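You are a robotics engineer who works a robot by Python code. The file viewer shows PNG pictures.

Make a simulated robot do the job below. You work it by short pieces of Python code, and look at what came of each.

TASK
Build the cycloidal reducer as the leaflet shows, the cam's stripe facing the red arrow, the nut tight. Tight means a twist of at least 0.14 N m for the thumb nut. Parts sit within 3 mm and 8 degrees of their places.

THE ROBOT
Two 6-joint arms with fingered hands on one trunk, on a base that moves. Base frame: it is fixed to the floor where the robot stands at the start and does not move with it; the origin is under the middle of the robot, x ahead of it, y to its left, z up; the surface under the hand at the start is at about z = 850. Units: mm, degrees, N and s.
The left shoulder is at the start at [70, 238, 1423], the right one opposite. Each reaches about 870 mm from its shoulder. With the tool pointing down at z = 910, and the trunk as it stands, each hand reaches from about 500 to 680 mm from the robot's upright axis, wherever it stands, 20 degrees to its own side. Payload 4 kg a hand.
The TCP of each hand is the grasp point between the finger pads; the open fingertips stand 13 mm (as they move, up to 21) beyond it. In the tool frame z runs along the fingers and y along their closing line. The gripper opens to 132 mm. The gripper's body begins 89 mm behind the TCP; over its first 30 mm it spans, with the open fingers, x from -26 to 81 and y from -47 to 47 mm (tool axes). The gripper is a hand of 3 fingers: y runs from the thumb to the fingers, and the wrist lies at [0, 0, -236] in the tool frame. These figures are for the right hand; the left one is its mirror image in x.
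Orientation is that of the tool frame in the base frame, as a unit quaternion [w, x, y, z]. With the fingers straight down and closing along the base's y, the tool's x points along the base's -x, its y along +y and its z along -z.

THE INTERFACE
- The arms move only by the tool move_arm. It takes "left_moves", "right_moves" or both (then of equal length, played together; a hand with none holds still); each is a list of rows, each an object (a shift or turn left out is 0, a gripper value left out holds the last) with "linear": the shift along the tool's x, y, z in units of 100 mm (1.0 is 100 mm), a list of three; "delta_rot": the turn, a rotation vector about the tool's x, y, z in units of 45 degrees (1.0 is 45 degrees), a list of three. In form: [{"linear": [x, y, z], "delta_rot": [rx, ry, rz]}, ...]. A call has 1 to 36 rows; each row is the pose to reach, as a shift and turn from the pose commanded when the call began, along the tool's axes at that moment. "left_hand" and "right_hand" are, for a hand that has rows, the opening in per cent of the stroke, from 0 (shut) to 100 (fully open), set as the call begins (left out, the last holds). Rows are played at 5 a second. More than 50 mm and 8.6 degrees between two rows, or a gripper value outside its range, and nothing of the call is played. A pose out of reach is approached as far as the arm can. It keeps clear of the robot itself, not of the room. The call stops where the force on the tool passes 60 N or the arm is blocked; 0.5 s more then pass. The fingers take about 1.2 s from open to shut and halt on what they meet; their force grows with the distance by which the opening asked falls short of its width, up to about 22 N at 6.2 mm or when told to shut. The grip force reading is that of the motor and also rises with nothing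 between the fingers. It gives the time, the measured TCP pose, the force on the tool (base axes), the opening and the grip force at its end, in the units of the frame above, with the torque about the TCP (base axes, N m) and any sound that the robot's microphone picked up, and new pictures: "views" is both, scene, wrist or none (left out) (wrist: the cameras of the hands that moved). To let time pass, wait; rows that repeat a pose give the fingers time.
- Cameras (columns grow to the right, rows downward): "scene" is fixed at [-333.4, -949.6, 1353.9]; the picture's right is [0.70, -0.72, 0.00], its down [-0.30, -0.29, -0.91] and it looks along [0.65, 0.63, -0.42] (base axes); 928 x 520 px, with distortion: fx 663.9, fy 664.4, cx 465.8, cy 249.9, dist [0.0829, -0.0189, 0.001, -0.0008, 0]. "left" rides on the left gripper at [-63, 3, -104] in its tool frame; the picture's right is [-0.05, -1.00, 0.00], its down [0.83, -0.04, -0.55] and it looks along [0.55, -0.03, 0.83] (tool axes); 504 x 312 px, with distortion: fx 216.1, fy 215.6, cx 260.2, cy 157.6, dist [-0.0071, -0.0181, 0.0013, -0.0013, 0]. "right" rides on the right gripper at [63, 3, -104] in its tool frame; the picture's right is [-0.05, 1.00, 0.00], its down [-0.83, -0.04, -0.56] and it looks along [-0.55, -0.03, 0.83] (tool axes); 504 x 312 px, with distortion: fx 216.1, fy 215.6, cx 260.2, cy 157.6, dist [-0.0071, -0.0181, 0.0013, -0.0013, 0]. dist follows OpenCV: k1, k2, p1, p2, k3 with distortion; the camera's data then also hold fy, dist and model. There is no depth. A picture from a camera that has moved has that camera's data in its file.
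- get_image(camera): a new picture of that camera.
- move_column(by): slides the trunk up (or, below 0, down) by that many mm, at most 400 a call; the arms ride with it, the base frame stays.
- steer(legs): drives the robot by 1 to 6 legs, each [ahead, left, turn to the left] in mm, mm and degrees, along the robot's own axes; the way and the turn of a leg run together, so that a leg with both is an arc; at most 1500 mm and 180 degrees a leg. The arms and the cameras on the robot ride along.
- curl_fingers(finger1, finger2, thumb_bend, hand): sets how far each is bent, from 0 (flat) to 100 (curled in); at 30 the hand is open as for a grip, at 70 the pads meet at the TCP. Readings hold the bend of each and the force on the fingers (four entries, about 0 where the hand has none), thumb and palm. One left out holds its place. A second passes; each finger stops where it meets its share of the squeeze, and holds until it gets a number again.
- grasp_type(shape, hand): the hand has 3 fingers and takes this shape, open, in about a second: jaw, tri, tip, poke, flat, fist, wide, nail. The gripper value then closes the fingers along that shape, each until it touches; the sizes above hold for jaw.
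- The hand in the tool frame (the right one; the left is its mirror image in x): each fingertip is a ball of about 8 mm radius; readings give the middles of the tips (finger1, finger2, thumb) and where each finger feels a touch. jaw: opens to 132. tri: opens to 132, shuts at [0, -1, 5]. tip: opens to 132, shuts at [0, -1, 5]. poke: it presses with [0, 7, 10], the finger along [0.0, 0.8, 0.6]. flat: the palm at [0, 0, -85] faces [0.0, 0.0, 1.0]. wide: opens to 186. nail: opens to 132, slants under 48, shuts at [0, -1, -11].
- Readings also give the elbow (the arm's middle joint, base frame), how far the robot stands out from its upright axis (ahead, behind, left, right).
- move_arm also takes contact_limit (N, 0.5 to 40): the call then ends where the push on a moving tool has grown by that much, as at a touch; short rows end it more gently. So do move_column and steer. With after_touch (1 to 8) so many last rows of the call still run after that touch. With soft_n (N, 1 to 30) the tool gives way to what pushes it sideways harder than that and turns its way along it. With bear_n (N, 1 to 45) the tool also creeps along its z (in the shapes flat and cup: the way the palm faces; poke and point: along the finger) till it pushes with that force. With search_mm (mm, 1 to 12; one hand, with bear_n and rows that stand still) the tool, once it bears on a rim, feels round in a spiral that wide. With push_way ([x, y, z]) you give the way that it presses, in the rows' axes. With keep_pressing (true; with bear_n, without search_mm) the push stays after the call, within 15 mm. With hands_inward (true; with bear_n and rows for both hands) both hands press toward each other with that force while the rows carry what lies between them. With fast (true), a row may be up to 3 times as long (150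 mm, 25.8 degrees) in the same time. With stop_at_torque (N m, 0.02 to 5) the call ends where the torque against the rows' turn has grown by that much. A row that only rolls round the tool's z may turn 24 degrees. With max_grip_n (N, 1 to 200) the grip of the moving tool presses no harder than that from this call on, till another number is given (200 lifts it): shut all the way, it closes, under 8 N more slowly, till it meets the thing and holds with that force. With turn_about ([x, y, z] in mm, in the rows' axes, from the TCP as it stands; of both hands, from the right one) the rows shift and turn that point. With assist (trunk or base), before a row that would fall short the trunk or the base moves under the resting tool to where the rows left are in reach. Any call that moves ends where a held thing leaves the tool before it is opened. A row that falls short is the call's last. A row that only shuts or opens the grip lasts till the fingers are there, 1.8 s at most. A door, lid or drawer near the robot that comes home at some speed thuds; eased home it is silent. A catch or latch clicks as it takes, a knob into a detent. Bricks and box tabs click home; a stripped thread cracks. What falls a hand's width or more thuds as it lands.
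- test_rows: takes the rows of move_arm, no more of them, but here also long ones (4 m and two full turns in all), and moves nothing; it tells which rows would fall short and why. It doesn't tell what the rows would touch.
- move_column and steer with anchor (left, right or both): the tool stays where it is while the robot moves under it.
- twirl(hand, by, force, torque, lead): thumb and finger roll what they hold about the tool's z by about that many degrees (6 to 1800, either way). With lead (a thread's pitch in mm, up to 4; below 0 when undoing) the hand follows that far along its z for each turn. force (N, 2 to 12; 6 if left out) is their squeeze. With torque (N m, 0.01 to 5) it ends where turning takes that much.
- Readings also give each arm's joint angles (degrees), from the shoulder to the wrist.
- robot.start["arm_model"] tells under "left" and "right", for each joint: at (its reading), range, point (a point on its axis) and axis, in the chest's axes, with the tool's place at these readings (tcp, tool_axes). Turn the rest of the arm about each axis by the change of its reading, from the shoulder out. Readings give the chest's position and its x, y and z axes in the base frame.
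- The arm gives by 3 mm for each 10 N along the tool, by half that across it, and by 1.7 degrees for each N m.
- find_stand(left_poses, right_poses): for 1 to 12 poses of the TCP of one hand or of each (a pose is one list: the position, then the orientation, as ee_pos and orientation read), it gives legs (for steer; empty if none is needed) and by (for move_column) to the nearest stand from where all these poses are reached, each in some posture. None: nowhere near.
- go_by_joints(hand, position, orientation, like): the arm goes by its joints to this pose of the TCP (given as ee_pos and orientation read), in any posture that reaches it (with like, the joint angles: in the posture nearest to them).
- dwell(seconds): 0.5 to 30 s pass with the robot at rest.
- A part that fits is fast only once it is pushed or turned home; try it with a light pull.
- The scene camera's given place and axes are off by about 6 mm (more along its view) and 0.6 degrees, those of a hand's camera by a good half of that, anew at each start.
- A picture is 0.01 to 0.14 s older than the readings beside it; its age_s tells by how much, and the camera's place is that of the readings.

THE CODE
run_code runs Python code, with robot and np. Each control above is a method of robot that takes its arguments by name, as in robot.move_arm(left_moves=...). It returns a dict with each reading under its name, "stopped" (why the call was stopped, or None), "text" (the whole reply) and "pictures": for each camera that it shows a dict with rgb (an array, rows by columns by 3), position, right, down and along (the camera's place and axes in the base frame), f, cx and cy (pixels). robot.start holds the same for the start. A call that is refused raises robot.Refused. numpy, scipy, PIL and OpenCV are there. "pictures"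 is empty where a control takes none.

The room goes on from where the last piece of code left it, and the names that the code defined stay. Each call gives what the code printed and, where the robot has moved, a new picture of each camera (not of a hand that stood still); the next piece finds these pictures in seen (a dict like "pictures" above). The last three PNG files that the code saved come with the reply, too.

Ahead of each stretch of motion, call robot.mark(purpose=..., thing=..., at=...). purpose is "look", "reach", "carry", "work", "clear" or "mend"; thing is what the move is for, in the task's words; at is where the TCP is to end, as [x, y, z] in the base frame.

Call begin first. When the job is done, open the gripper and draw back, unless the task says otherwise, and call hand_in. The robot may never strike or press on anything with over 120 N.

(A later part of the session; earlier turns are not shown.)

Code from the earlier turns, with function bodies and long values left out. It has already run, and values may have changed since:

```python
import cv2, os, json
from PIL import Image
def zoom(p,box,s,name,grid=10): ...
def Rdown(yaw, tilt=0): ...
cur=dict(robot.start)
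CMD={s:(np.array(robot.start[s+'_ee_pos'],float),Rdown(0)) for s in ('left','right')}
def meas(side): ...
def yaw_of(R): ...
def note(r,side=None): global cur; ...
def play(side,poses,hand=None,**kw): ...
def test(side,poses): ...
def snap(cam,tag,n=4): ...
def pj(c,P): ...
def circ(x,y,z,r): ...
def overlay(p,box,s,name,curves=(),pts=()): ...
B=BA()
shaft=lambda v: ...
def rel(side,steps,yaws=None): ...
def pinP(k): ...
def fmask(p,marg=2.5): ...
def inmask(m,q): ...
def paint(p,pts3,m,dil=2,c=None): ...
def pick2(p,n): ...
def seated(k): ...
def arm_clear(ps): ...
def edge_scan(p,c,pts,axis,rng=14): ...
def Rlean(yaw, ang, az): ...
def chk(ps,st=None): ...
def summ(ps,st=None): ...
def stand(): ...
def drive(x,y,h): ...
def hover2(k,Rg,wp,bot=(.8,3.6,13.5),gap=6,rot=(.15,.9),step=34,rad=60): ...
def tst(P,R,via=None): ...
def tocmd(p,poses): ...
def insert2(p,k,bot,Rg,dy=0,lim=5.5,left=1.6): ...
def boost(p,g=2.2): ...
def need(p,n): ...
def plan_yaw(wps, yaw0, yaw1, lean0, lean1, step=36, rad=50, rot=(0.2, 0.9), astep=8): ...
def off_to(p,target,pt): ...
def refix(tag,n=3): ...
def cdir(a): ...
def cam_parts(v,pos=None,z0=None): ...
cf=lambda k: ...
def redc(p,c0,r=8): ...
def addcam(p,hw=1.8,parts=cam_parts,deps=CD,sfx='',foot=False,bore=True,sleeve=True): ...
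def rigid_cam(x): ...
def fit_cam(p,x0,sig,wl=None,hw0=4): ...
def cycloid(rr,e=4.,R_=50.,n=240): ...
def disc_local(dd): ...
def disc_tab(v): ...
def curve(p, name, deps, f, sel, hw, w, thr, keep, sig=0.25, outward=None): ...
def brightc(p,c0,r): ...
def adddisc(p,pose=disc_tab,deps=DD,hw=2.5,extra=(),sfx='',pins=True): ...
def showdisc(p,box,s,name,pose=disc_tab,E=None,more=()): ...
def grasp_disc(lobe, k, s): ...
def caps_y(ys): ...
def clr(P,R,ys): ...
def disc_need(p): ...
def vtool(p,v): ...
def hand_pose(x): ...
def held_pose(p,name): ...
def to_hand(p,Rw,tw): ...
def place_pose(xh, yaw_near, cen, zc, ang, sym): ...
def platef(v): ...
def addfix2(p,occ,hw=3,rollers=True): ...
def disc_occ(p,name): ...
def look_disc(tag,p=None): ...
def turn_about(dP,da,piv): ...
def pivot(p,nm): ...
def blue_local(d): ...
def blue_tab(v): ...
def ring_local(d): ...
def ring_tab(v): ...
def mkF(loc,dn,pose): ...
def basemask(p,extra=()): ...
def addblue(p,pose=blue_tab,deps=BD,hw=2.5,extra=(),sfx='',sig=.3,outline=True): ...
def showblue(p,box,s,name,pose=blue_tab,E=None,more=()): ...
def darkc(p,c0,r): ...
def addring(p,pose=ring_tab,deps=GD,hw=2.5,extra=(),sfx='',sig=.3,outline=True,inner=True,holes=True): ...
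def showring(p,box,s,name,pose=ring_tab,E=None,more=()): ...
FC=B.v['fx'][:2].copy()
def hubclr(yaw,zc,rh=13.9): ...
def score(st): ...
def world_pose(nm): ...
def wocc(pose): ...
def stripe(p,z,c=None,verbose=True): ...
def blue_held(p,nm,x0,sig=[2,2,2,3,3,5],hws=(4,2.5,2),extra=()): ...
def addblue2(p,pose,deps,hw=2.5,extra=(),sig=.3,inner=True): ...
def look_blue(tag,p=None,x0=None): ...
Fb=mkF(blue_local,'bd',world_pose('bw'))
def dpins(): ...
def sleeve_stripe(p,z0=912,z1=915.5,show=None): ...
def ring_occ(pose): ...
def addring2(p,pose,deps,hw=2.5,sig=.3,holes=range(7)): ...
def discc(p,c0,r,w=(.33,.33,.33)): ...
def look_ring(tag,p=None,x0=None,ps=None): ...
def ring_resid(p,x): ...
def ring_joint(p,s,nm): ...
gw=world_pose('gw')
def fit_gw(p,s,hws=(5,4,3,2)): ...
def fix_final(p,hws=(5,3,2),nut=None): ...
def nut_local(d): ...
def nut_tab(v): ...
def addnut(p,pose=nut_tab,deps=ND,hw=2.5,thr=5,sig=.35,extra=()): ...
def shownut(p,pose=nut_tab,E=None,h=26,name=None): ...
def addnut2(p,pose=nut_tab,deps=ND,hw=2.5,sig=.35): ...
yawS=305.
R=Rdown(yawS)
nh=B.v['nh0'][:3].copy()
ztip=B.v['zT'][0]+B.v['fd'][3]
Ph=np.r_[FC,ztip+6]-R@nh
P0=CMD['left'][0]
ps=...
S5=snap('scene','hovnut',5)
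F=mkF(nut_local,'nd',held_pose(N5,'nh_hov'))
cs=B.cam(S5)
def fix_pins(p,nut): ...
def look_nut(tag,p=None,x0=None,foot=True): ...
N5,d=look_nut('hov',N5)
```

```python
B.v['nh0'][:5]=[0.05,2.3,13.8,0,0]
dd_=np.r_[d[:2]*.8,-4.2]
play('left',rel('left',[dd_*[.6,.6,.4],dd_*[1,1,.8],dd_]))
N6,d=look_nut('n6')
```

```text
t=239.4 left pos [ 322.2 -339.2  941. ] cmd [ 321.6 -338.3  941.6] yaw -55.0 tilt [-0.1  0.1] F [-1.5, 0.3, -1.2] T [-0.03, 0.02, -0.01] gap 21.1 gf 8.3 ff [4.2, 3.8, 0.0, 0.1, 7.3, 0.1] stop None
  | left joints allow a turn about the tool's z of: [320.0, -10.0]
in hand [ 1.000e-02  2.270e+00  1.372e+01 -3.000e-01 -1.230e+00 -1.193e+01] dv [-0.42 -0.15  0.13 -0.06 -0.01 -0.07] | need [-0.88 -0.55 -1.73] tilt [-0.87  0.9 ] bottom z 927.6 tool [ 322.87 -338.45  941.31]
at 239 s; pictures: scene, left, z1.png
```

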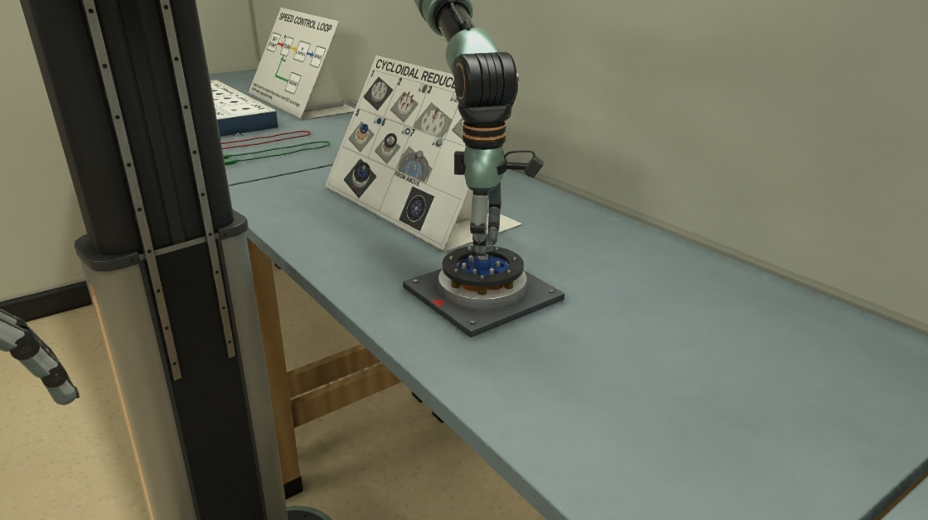

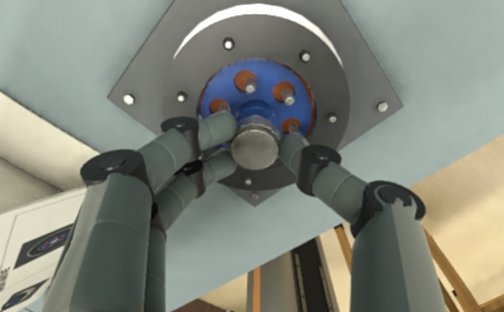

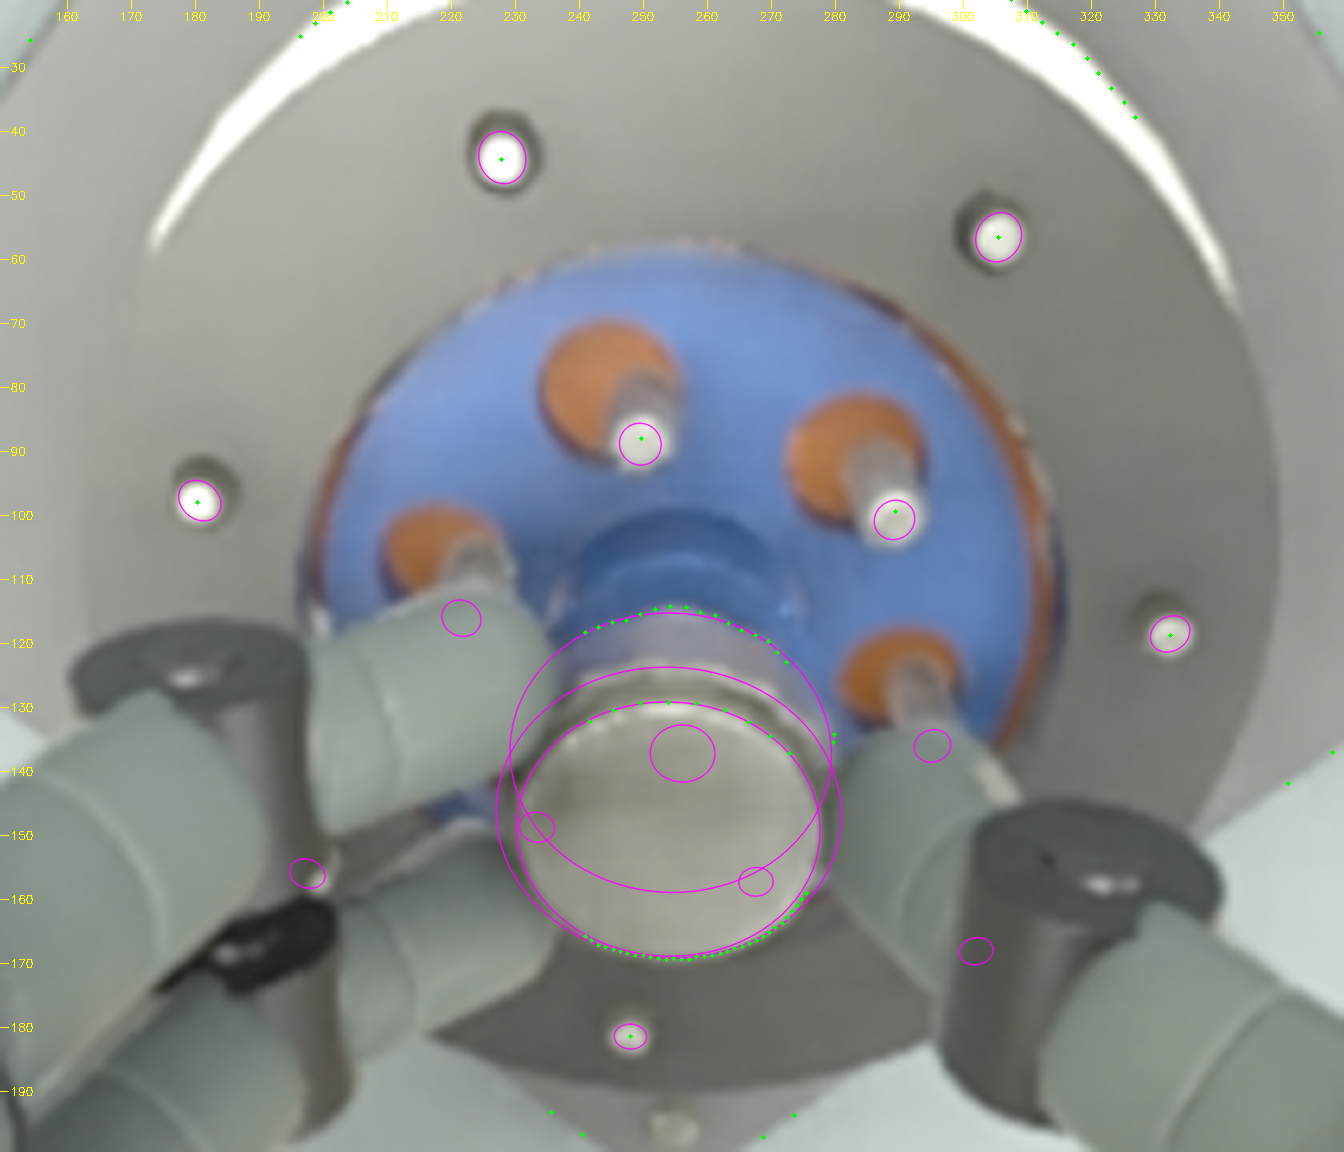

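```python
play('left',rel('left',[(-.6,-.4,-z) for z in (.5,1.5,2.5,3.5,4.5,5.5,6.5,7.5,8.5)]),contact_limit=2.5)
N7,d=look_nut('n7')
```

```text
t=241.7 left pos [ 321.8 -339.2  934.6] cmd [ 321.8 -339.2  934.6] yaw -55.0 tilt [-0.1  0.1] F [1.6, 0.1, 0.5] T [0.01, -0.02, 0.01] gap 22.1 gf 8.0 ff [4.8, 4.3, 0.0, 0.0, 7.4, 0.0] stop stopped in row 9 (left hand): the force on the tool changed by as much as was asked; the commanded pose now lies on the row's line, as far along as the tool got
  | left joints allow a turn about the tool's z of: [320.0, -20.0] | stopped in row 9 (left hand): the force on the tool changed by as much as was asked; the commanded pose now lies on the row's line, as far along as the tool got
in hand [ 1.000e-02  2.120e+00  1.358e+01 -8.600e-01 -8.000e-01 -1.193e+01] dv [-0.48  0.11  0.26 -0.06 -0.03 -0.04] | need [-0.03 -0.34  4.37] tilt [-1.14  0.22] bottom z 921.5 tool [ 322.12 -338.58  935.07]
at 242 s; pictures: scene, left, z1.png
```

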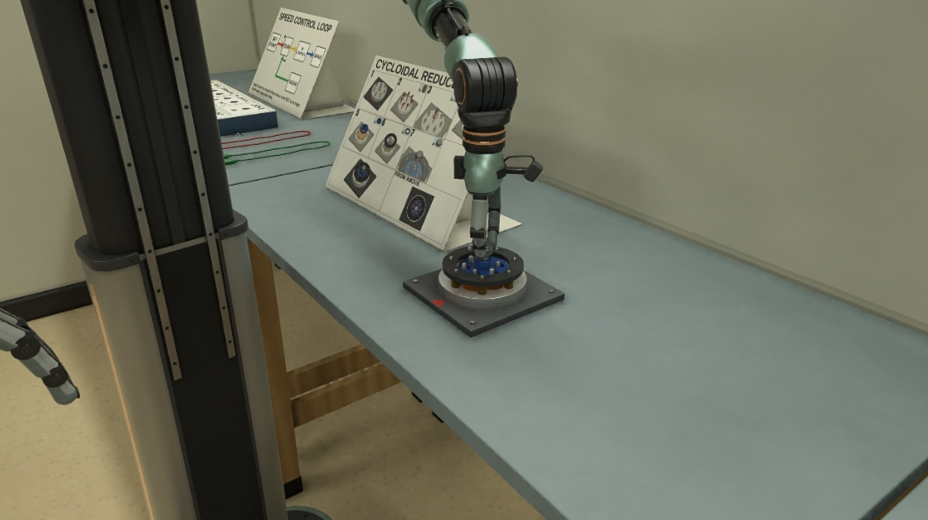

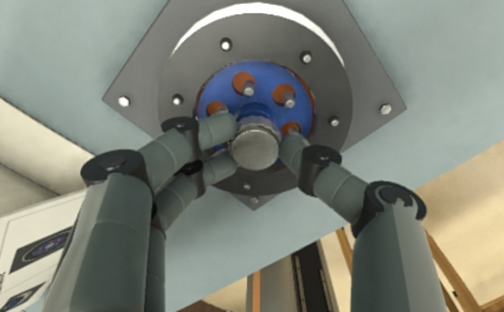

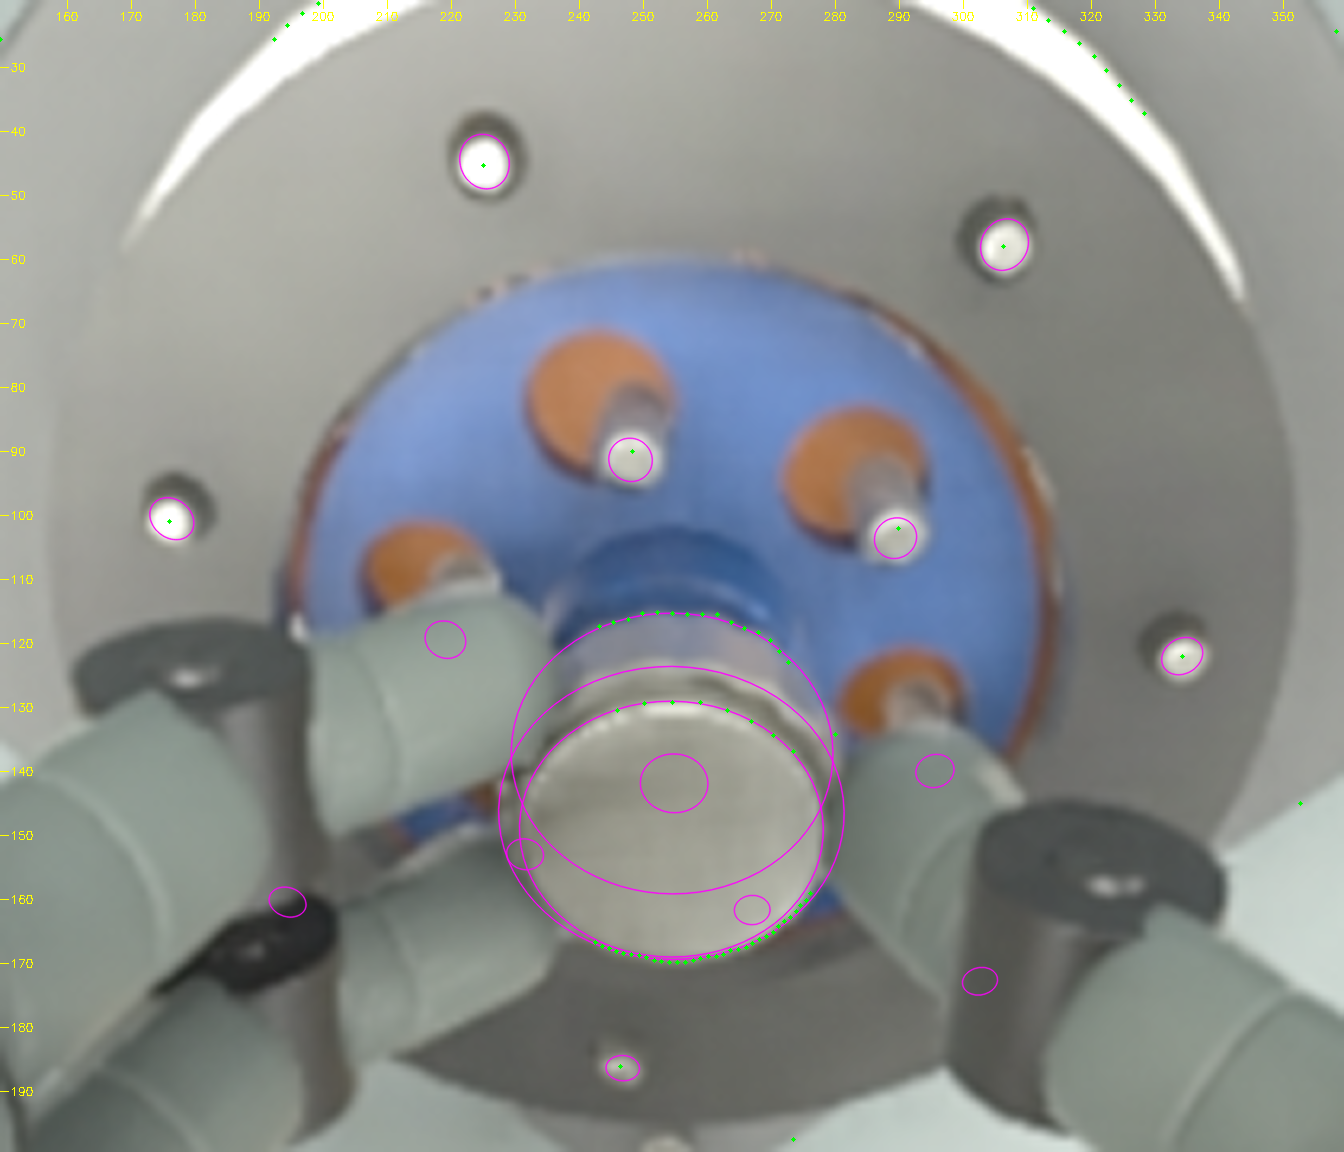

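```python
robot.mark(purpose='work',thing='thumb nut',at=[323.8,-337.7,930])
def stroke(deg,piv,hand=None,step=20,**kw):
    n=int(np.ceil(abs(deg)/step));a=np.linspace(0,deg,n+2)[1:];w=np.r_[.5,np.ones(n-1),.5];a=np.cumsum(w)/w.sum()*deg
    rows=[dict(linear=[0,0,0],delta_rot=[0,0,float(x/45)]) for x in a];arg=dict(left_moves=rows,**kw)
    if piv is not None: arg['turn_about']=[float(x) for x in piv]
    if hand is not None: arg['left_hand']=float(hand)
    r=robot.move_arm(**arg);note(r,'left');P,R=meas('left');CMD['left']=(P,Rdown(yaw_of(R)));print(cur['left_joint angles'],cur['left_fingertips']);return r
r=stroke(300,[0,2.0,0],bear_n=3,stop_at_torque=.15)
N8,d=look_nut('n8',x0=B.v['nh_n7'])
```

```text
t=245.9 left pos [ 323.6 -340.3  932.9] cmd [ 321.8 -339.2  934.6] yaw 4.9 tilt [-0.   0.1] F [1.0, 2.7, 1.8] T [0.02, 0.0, -0.01] gap 23.2 gf 8.2 ff [5.9, 5.4, 0.0, 0.0, 7.1, 0.0] stop None
  | left joints allow a turn about the tool's z of: [20.0, -320.0]
[-48.4, 41.8, 0.0, 123.6, 28.2, -69.7, -148.8] [[-11.8, 18.9, 4.4], [11.9, 19.2, 4.4], [0.0, -20.4, 3.5]]
in hand [ -0.12   1.81  12.8    0.08  -1.01 -11.93] dv [ 0.14  0.42  0.08 -0.08 -0.08  0.36] | need [ 0.1  -0.33  5.62] tilt [-1.07 -0.06] bottom z 920.2 tool [ 323.76 -339.2   933.04]
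at 246 s; pictures: scene, left, z1.png
```

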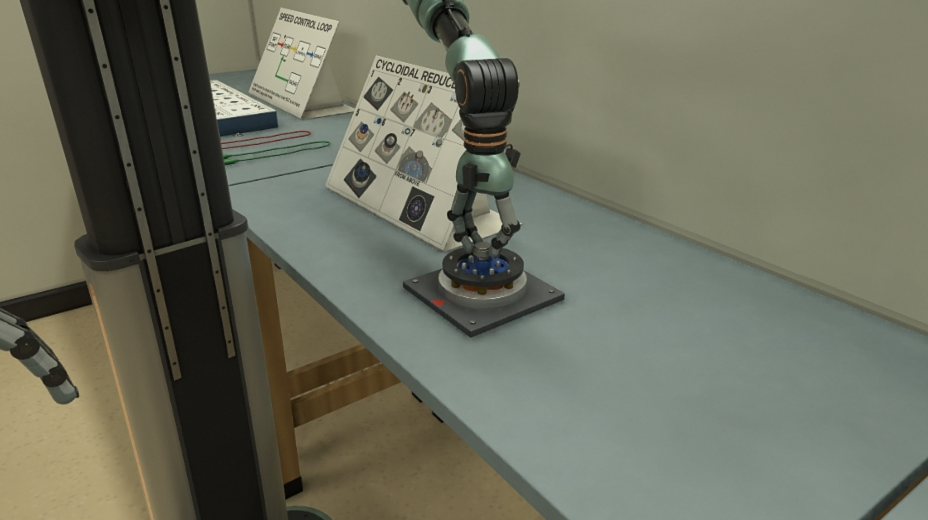

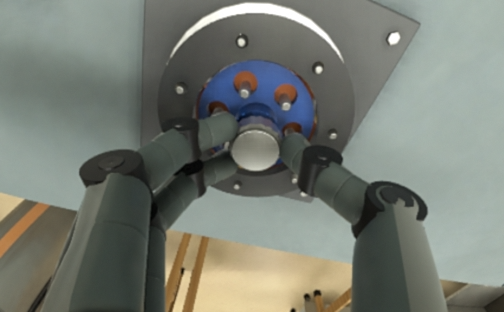

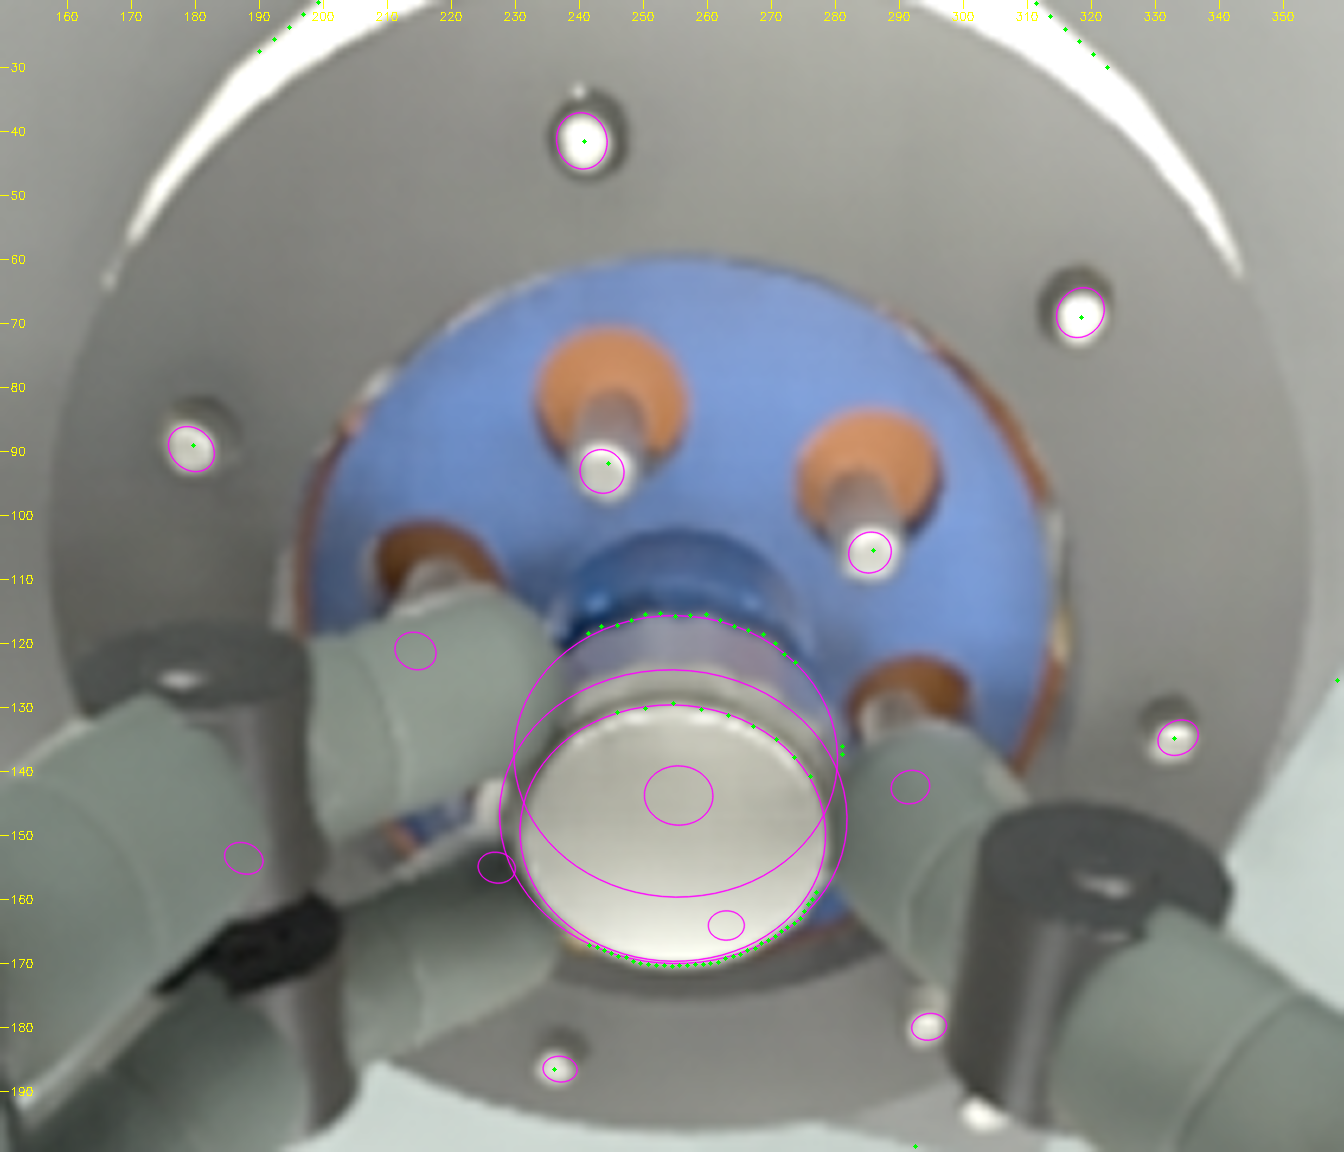

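```python
def rewind(deg,shift,hand=30,step=23.5):
    R0=CMD['left'][1];lin=(R0.T@np.array(shift,float)/100).tolist()
    n=int(np.ceil(abs(deg)/step));w=np.r_[.5,np.ones(n-1),.5];a=np.r_[0,np.cumsum(w)/w.sum()*deg]
    rows=[dict(linear=lin,delta_rot=[0,0,float(x/45)]) for x in a]
    r=robot.move_arm(left_moves=rows,left_hand=float(hand));note(r,'left');P,R=meas('left');CMD['left']=(P,Rdown(yaw_of(R)));print(cur['left_joint angles'],cur['left_fingertips']);return r
def nut_world(tag,z0):
    p=snap('left',tag,6);nm='nw_'+tag;B.par(nm,[*FC,z0,0,0,0],[.3,.3,2,2,2,.01]);pose=world_pose(nm);F=mkF(nut_local,'nd',pose)
    E2,DT=fix_pins(p,F('body')(B.v));m=fmask(p)
    for hw in (3,2,1.5):
        E=np.r_[addnut2(p,pose,[nm],hw),curve(p,'nfoot',[nm],F('foot'),slice(0,None,1),hw+.5,(.7,.2,-.6),4,lambda q,n:~inmask(m,q)&(n[:,1]<-.7),sig=.4)];B.solve([nm],it=4)
    Pt,Rt=B.tool(p);ax=Pt+Rt[:,2]*5;print('nut',B.v[nm].round(2),'tool',Pt.round(2),'axis need',(FC-ax[:2]).round(2),'dv',B.v[B.vi(p)].round(2))
    c=B.cam(p);overlay(boost(p),(150,20,360,200),6.4,'z1.png',[pj(c,F(k)(B.v)) for k in('top','foot','mid')]+[pj(c,circ(*X,2)) for X in [pinP(k) for k in range(7)]+list(DT)],[np.r_[E,E2]])
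    return p,FC-ax[:2],B.v[nm][2]
rewind(-312,[.3,2.2,-1.0])
N9,dxy,zn=nut_world('n9',920.2)
```

```text
t=249.6 left pos [ 322.1 -339.3  932. ] cmd [ 323.6 -340.3  932.9] yaw -42.8 tilt [-0.1 -0.3] F [1.0, 0.3, 0.1] T [0.0, 0.01, -0.01] gap 39.2 gf 0.0 ff [0.0, 0.0, 0.0, 0.1, 0.0, 0.1] stop None
  | left joints allow a turn about the tool's z of: [330.0, -10.0]
[-48.7, 41.3, 0.0, 123.5, 27.7, -69.0, 163.2] [[-11.7, 26.7, 5.3], [12.2, 26.6, 5.1], [0.3, -29.1, 3.8]]
nut [ 3.2395e+02 -3.3748e+02  9.2064e+02 -5.1000e-01 -1.4500e+00 -0.0000e+00] tool [ 323.26 -338.15  930.37] axis need [0.57 0.47] dv [ 0.03  1.1  -1.24 -0.06 -0.07 -0.19]
at 250 s; pictures: scene, left, z1.png
```

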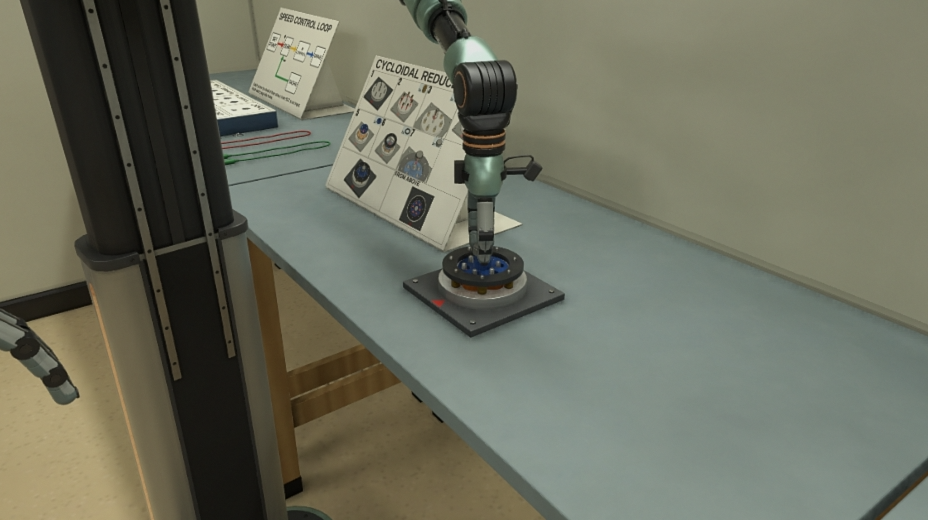

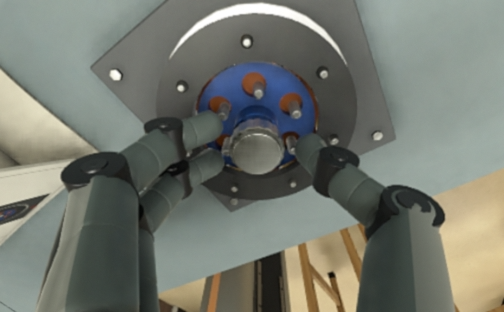

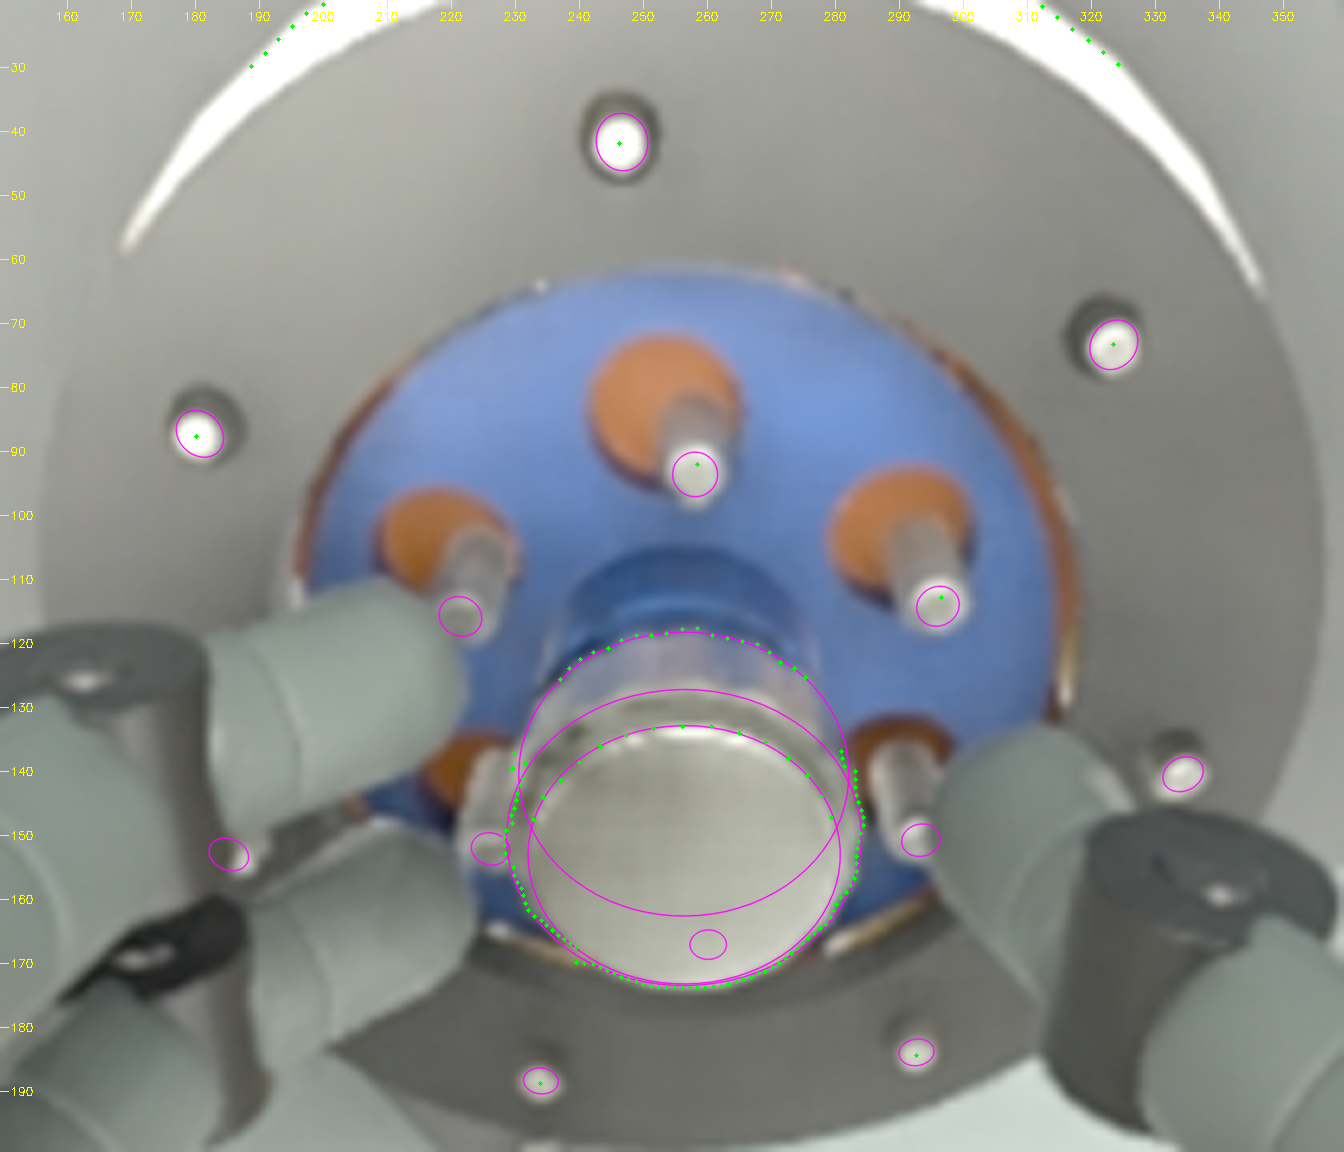

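```python
def stroke2(deg,step=20,grip=8,tq=.16,bear=2,pre=1):
    n=int(np.ceil(abs(deg)/step));w=np.r_[.5,np.ones(n-1),.5];a=np.r_[np.zeros(pre),np.cumsum(w)/w.sum()*deg]
    rows=[dict(linear=[0,0,0],delta_rot=[0,0,float(x/45)]) for x in a];y0=yaw_of(meas('left')[1])
    kw=dict(left_moves=rows,left_hand=0.,max_grip_n=grip,stop_at_torque=tq)
    if bear: kw['bear_n']=bear
    r=robot.move_arm(**kw);note(r,'left');P,R=meas('left');CMD['left']=(P,Rdown(yaw_of(R)));print('turned',round((y0-yaw_of(R))%360,1),cur['left_joint angles'],cur['left_fingertips']);return r
r=stroke2(320,pre=2)
NA,dxy,zn=nut_world('nA',919)
```

```text
t=255.6 left pos [ 323.9 -340.3  929.8] cmd [ 322.1 -339.3  932. ] yaw -3.2 tilt [-0.1  0.1] F [2.7, -1.7, 2.3] T [-0.02, -0.01, 0.01] gap 23.1 gf 7.9 ff [4.2, 3.4, 0.0, 0.0, 8.8, 0.0] stop None
  | left joints allow a turn about the tool's z of: [10.0, -330.0]
turned 320.4 [-48.2, 40.7, 0.0, 122.9, 27.7, -69.4, -157.9] [[-10.9, 19.5, 4.1], [13.1, 18.8, 5.1], [-0.2, -19.2, 4.8]]
nut [ 3.2409e+02 -3.3741e+02  9.2010e+02  7.8000e-01 -1.2300e+00  0.0000e+00] tool [ 323.58 -339.02  928.85] axis need [0.25 1.31] dv [-0.82  0.8  -0.72 -0.12 -0.04  0.34]
at 256 s; pictures: scene, left, z1.png
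```

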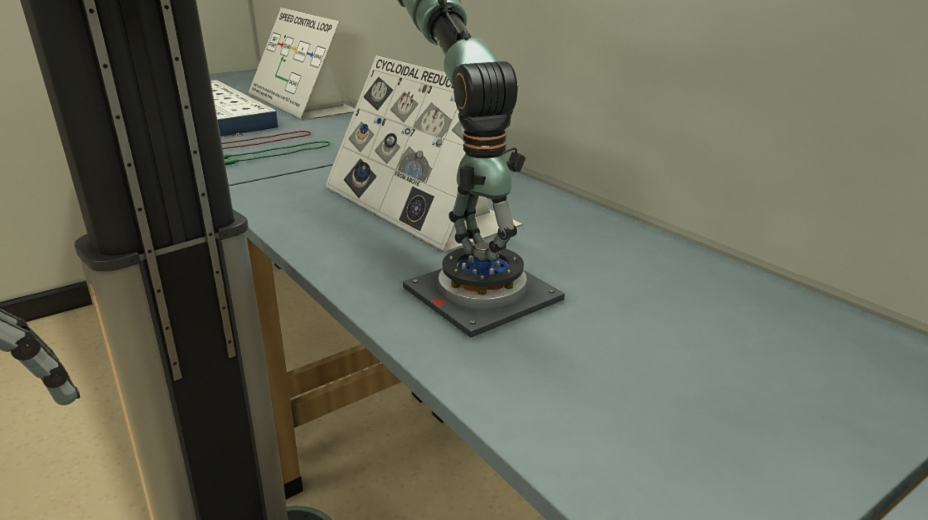

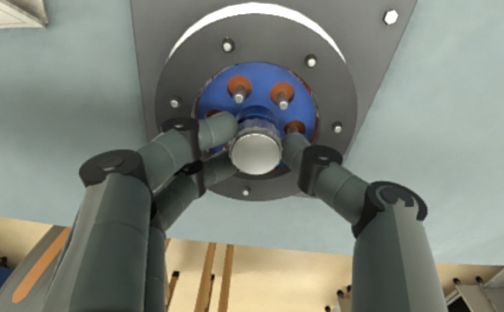

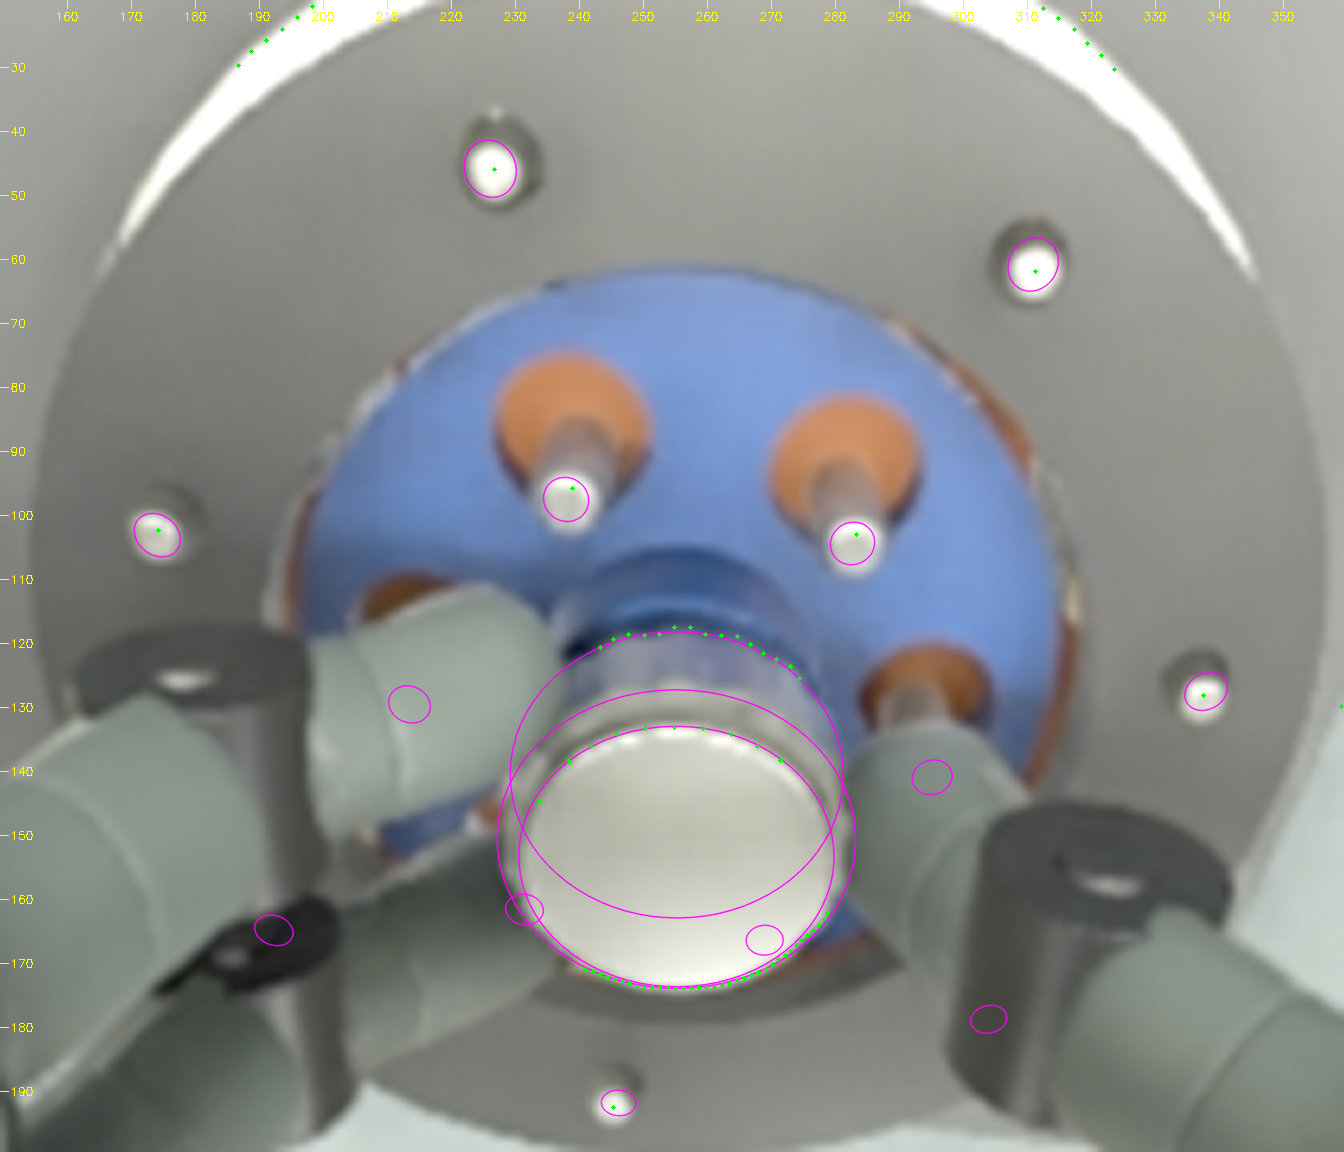

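```python
SN=[snap('scene','nutA',8)]
rewind(-320,[0,.5,.6])
NB,dxy,zn=nut_world('nB',919.5)
r=stroke2(320,pre=1)
NC,dxy,zn=nut_world('nC',918.5);SN.append(snap('scene','nutC',8))
def strip(S,box=(462,232,504,272),s=14,name='z2.png'):
    ims=[]
    for p in S:
        zoom(p,box,s,'/tmp/t.png');ims.append(np.array(Image.open('/tmp/t.png')))
    Image.fromarray(np.concatenate(ims,1)).save(name)
strip(SN)
```

```text
t=260.2 left pos [ 323.2 -336.9  928.6] cmd [ 323.9 -340.3  929.8] yaw -42.8 tilt [-0.  -0.1] F [-0.3, -0.4, 0.1] T [0.04, 0.01, 0.02] gap 41.2 gf 0.1 ff [0.1, 0.1, 0.0, 0.0, 0.0, 0.0] stop None
  | left joints allow a turn about the tool's z of: [330.0, -10.0]
[-48.8, 40.9, 0.0, 123.3, 27.4, -69.0, 162.9] [[-12.3, 27.8, 5.4], [11.6, 26.7, 5.5], [0.7, -29.6, 4.0]]
nut [ 323.83 -337.59  919.29   -1.16   -1.27    0.  ] tool [ 323.44 -337.08  929.68] axis need [ 0.38 -0.61] dv [ 0.14  0.23  0.81 -0.11 -0.06 -0.14]
t=266.2 left pos [ 322.7 -337.5  926.4] cmd [ 323.2 -336.9  928.6] yaw -3.1 tilt [ 0.1 -0.2] F [2.1, -0.6, 1.3] T [-0.01, -0.02, 0.03] gap 24.5 gf 5.7 ff [2.6, 2.6, 0.0, 0.2, 5.0, 0.0] stop None
  | left joints allow a turn about the tool's z of: [10.0, -330.0]
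turned 320.3 [-48.5, 40.0, 0.0, 122.8, 26.9, -69.1, -158.1] [[-12.2, 17.5, 5.7], [11.7, 16.9, 5.2], [-0.2, -21.8, 3.7]]
nut [ 3.2415e+02 -3.3715e+02  9.1905e+02  7.1000e-01 -1.6300e+00  0.0000e+00] tool [ 323.18 -336.83  926.77] axis need [ 0.62 -0.87] dv [ 0.4  -0.63  0.04  0.04 -0.05  0.35]
at 266 s; pictures: scene, z1.png, t.png, z2.png
```

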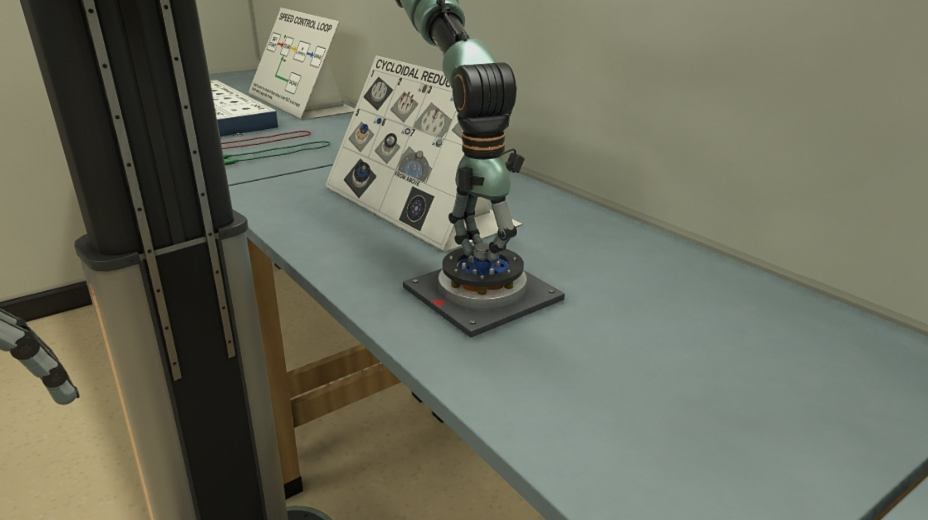

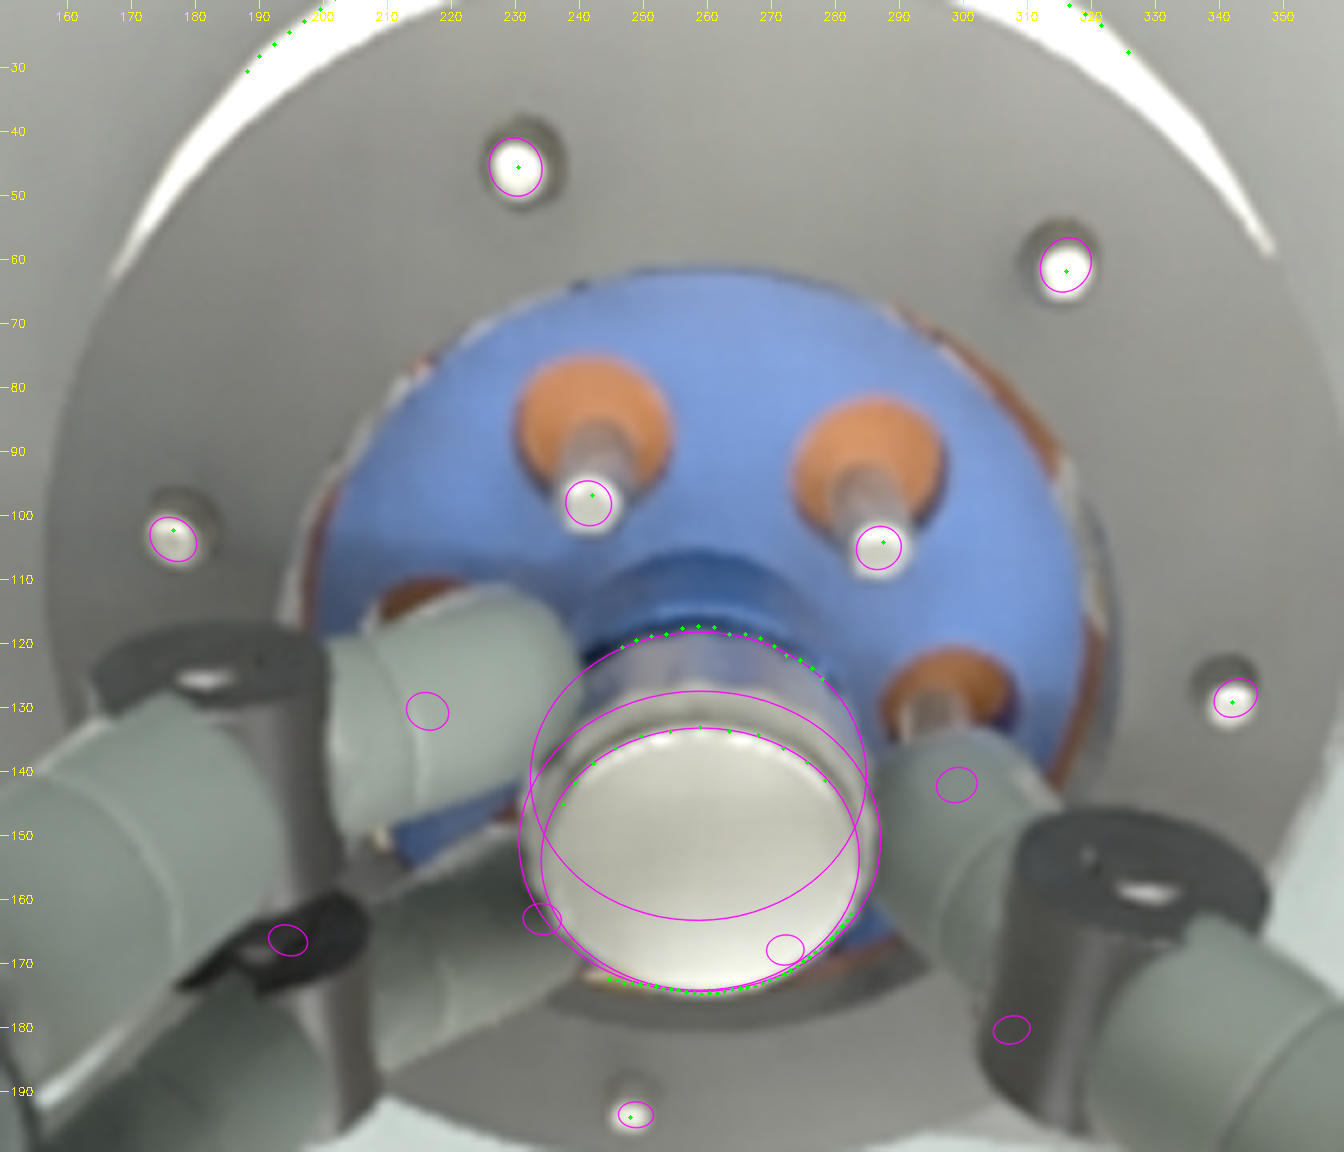

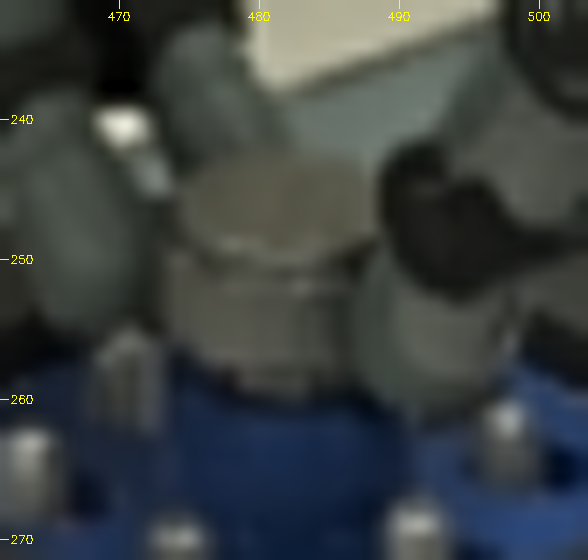

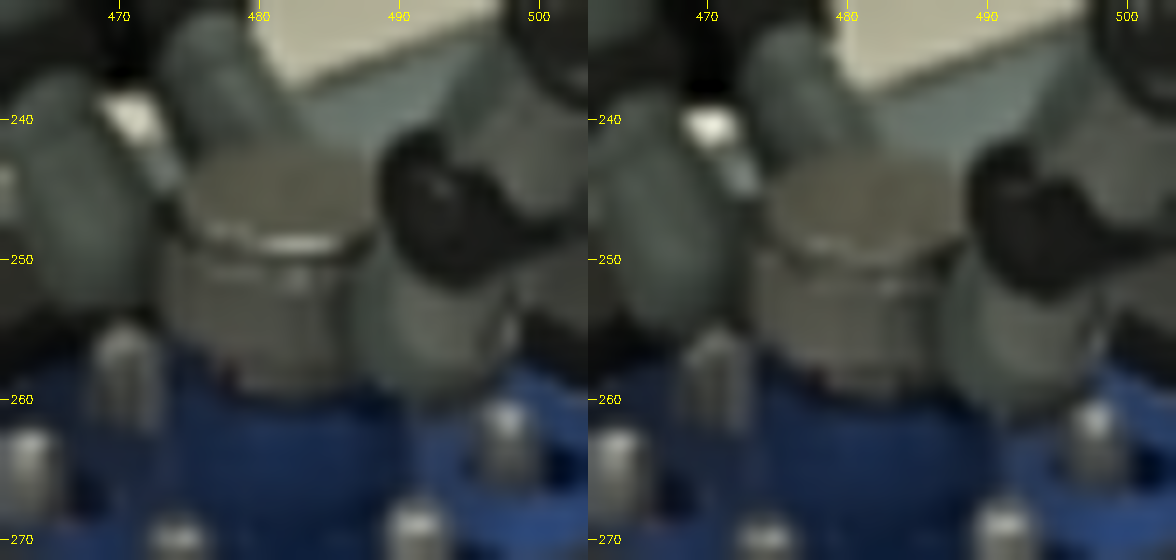

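```python
rewind(-320,[.3,-.5,2.2])
ND_,dxy,zn=nut_world('nD',918.2)
r=stroke2(320,step=16,grip=9,tq=.17,pre=1)
NE,dxy,zn=nut_world('nE',917.5);SN.append(snap('scene','nutE',8))
strip(SN[-2:])
```

```text
t=269.7 left pos [ 323.5 -337.6  928.1] cmd [ 322.7 -337.5  926.4] yaw -43.1 tilt [-0.  -0.1] F [-0.2, 0.3, 0.3] T [0.04, 0.02, 0.01] gap 39.2 gf 0.1 ff [0.0, 0.1, 0.1, 0.0, 0.0, 0.0] stop None
  | left joints allow a turn about the tool's z of: [330.0, -10.0]
[-48.6, 40.6, 0.0, 123.1, 27.3, -69.2, 162.4] [[-11.6, 27.2, 4.9], [12.2, 27.7, 4.9], [-0.2, -29.1, 4.3]]
nut [ 323.82 -337.62  918.29   -1.1    -0.99    0.  ] tool [ 323.12 -337.13  928.61] axis need [ 0.7  -0.56] dv [-0.   -0.13  0.9  -0.06 -0.11 -0.59]
t=275.6 left pos [ 324.3 -340.   927.3] cmd [ 323.5 -337.6  928.1] yaw 106.3 tilt [ 0.1 -0.4] F [2.4, -1.4, 0.7] T [-0.03, 0.01, 0.05] gap 21.3 gf 9.5 ff [5.6, 3.5, 0.0, 0.0, 8.8, 0.0] stop stopped in row 16 (left hand): the torque grew by the amount asked; the commanded pose is now the measured one
  | left joints allow a turn about the tool's z of: [120.0, -220.0] | stopped in row 16 (left hand): the torque grew by the amount asked; the commanded pose is now the measured one
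turned 210.7 [-48.1, 40.0, 0.0, 122.3, 27.0, -68.8, -49.0] [[-11.9, 19.2, 5.5], [12.0, 16.3, 5.0], [-0.3, -22.1, 3.4]]
nut [ 323.42 -337.37  918.43    1.51    0.98   -0.  ] tool [ 324.77 -339.69  925.24] axis need [-0.96  2.03] dv [ 0.11 -0.24 -0.63 -0.02  0.01 -0.03]
at 276 s; pictures: scene, left, z1.png, t.png, z2.png
```

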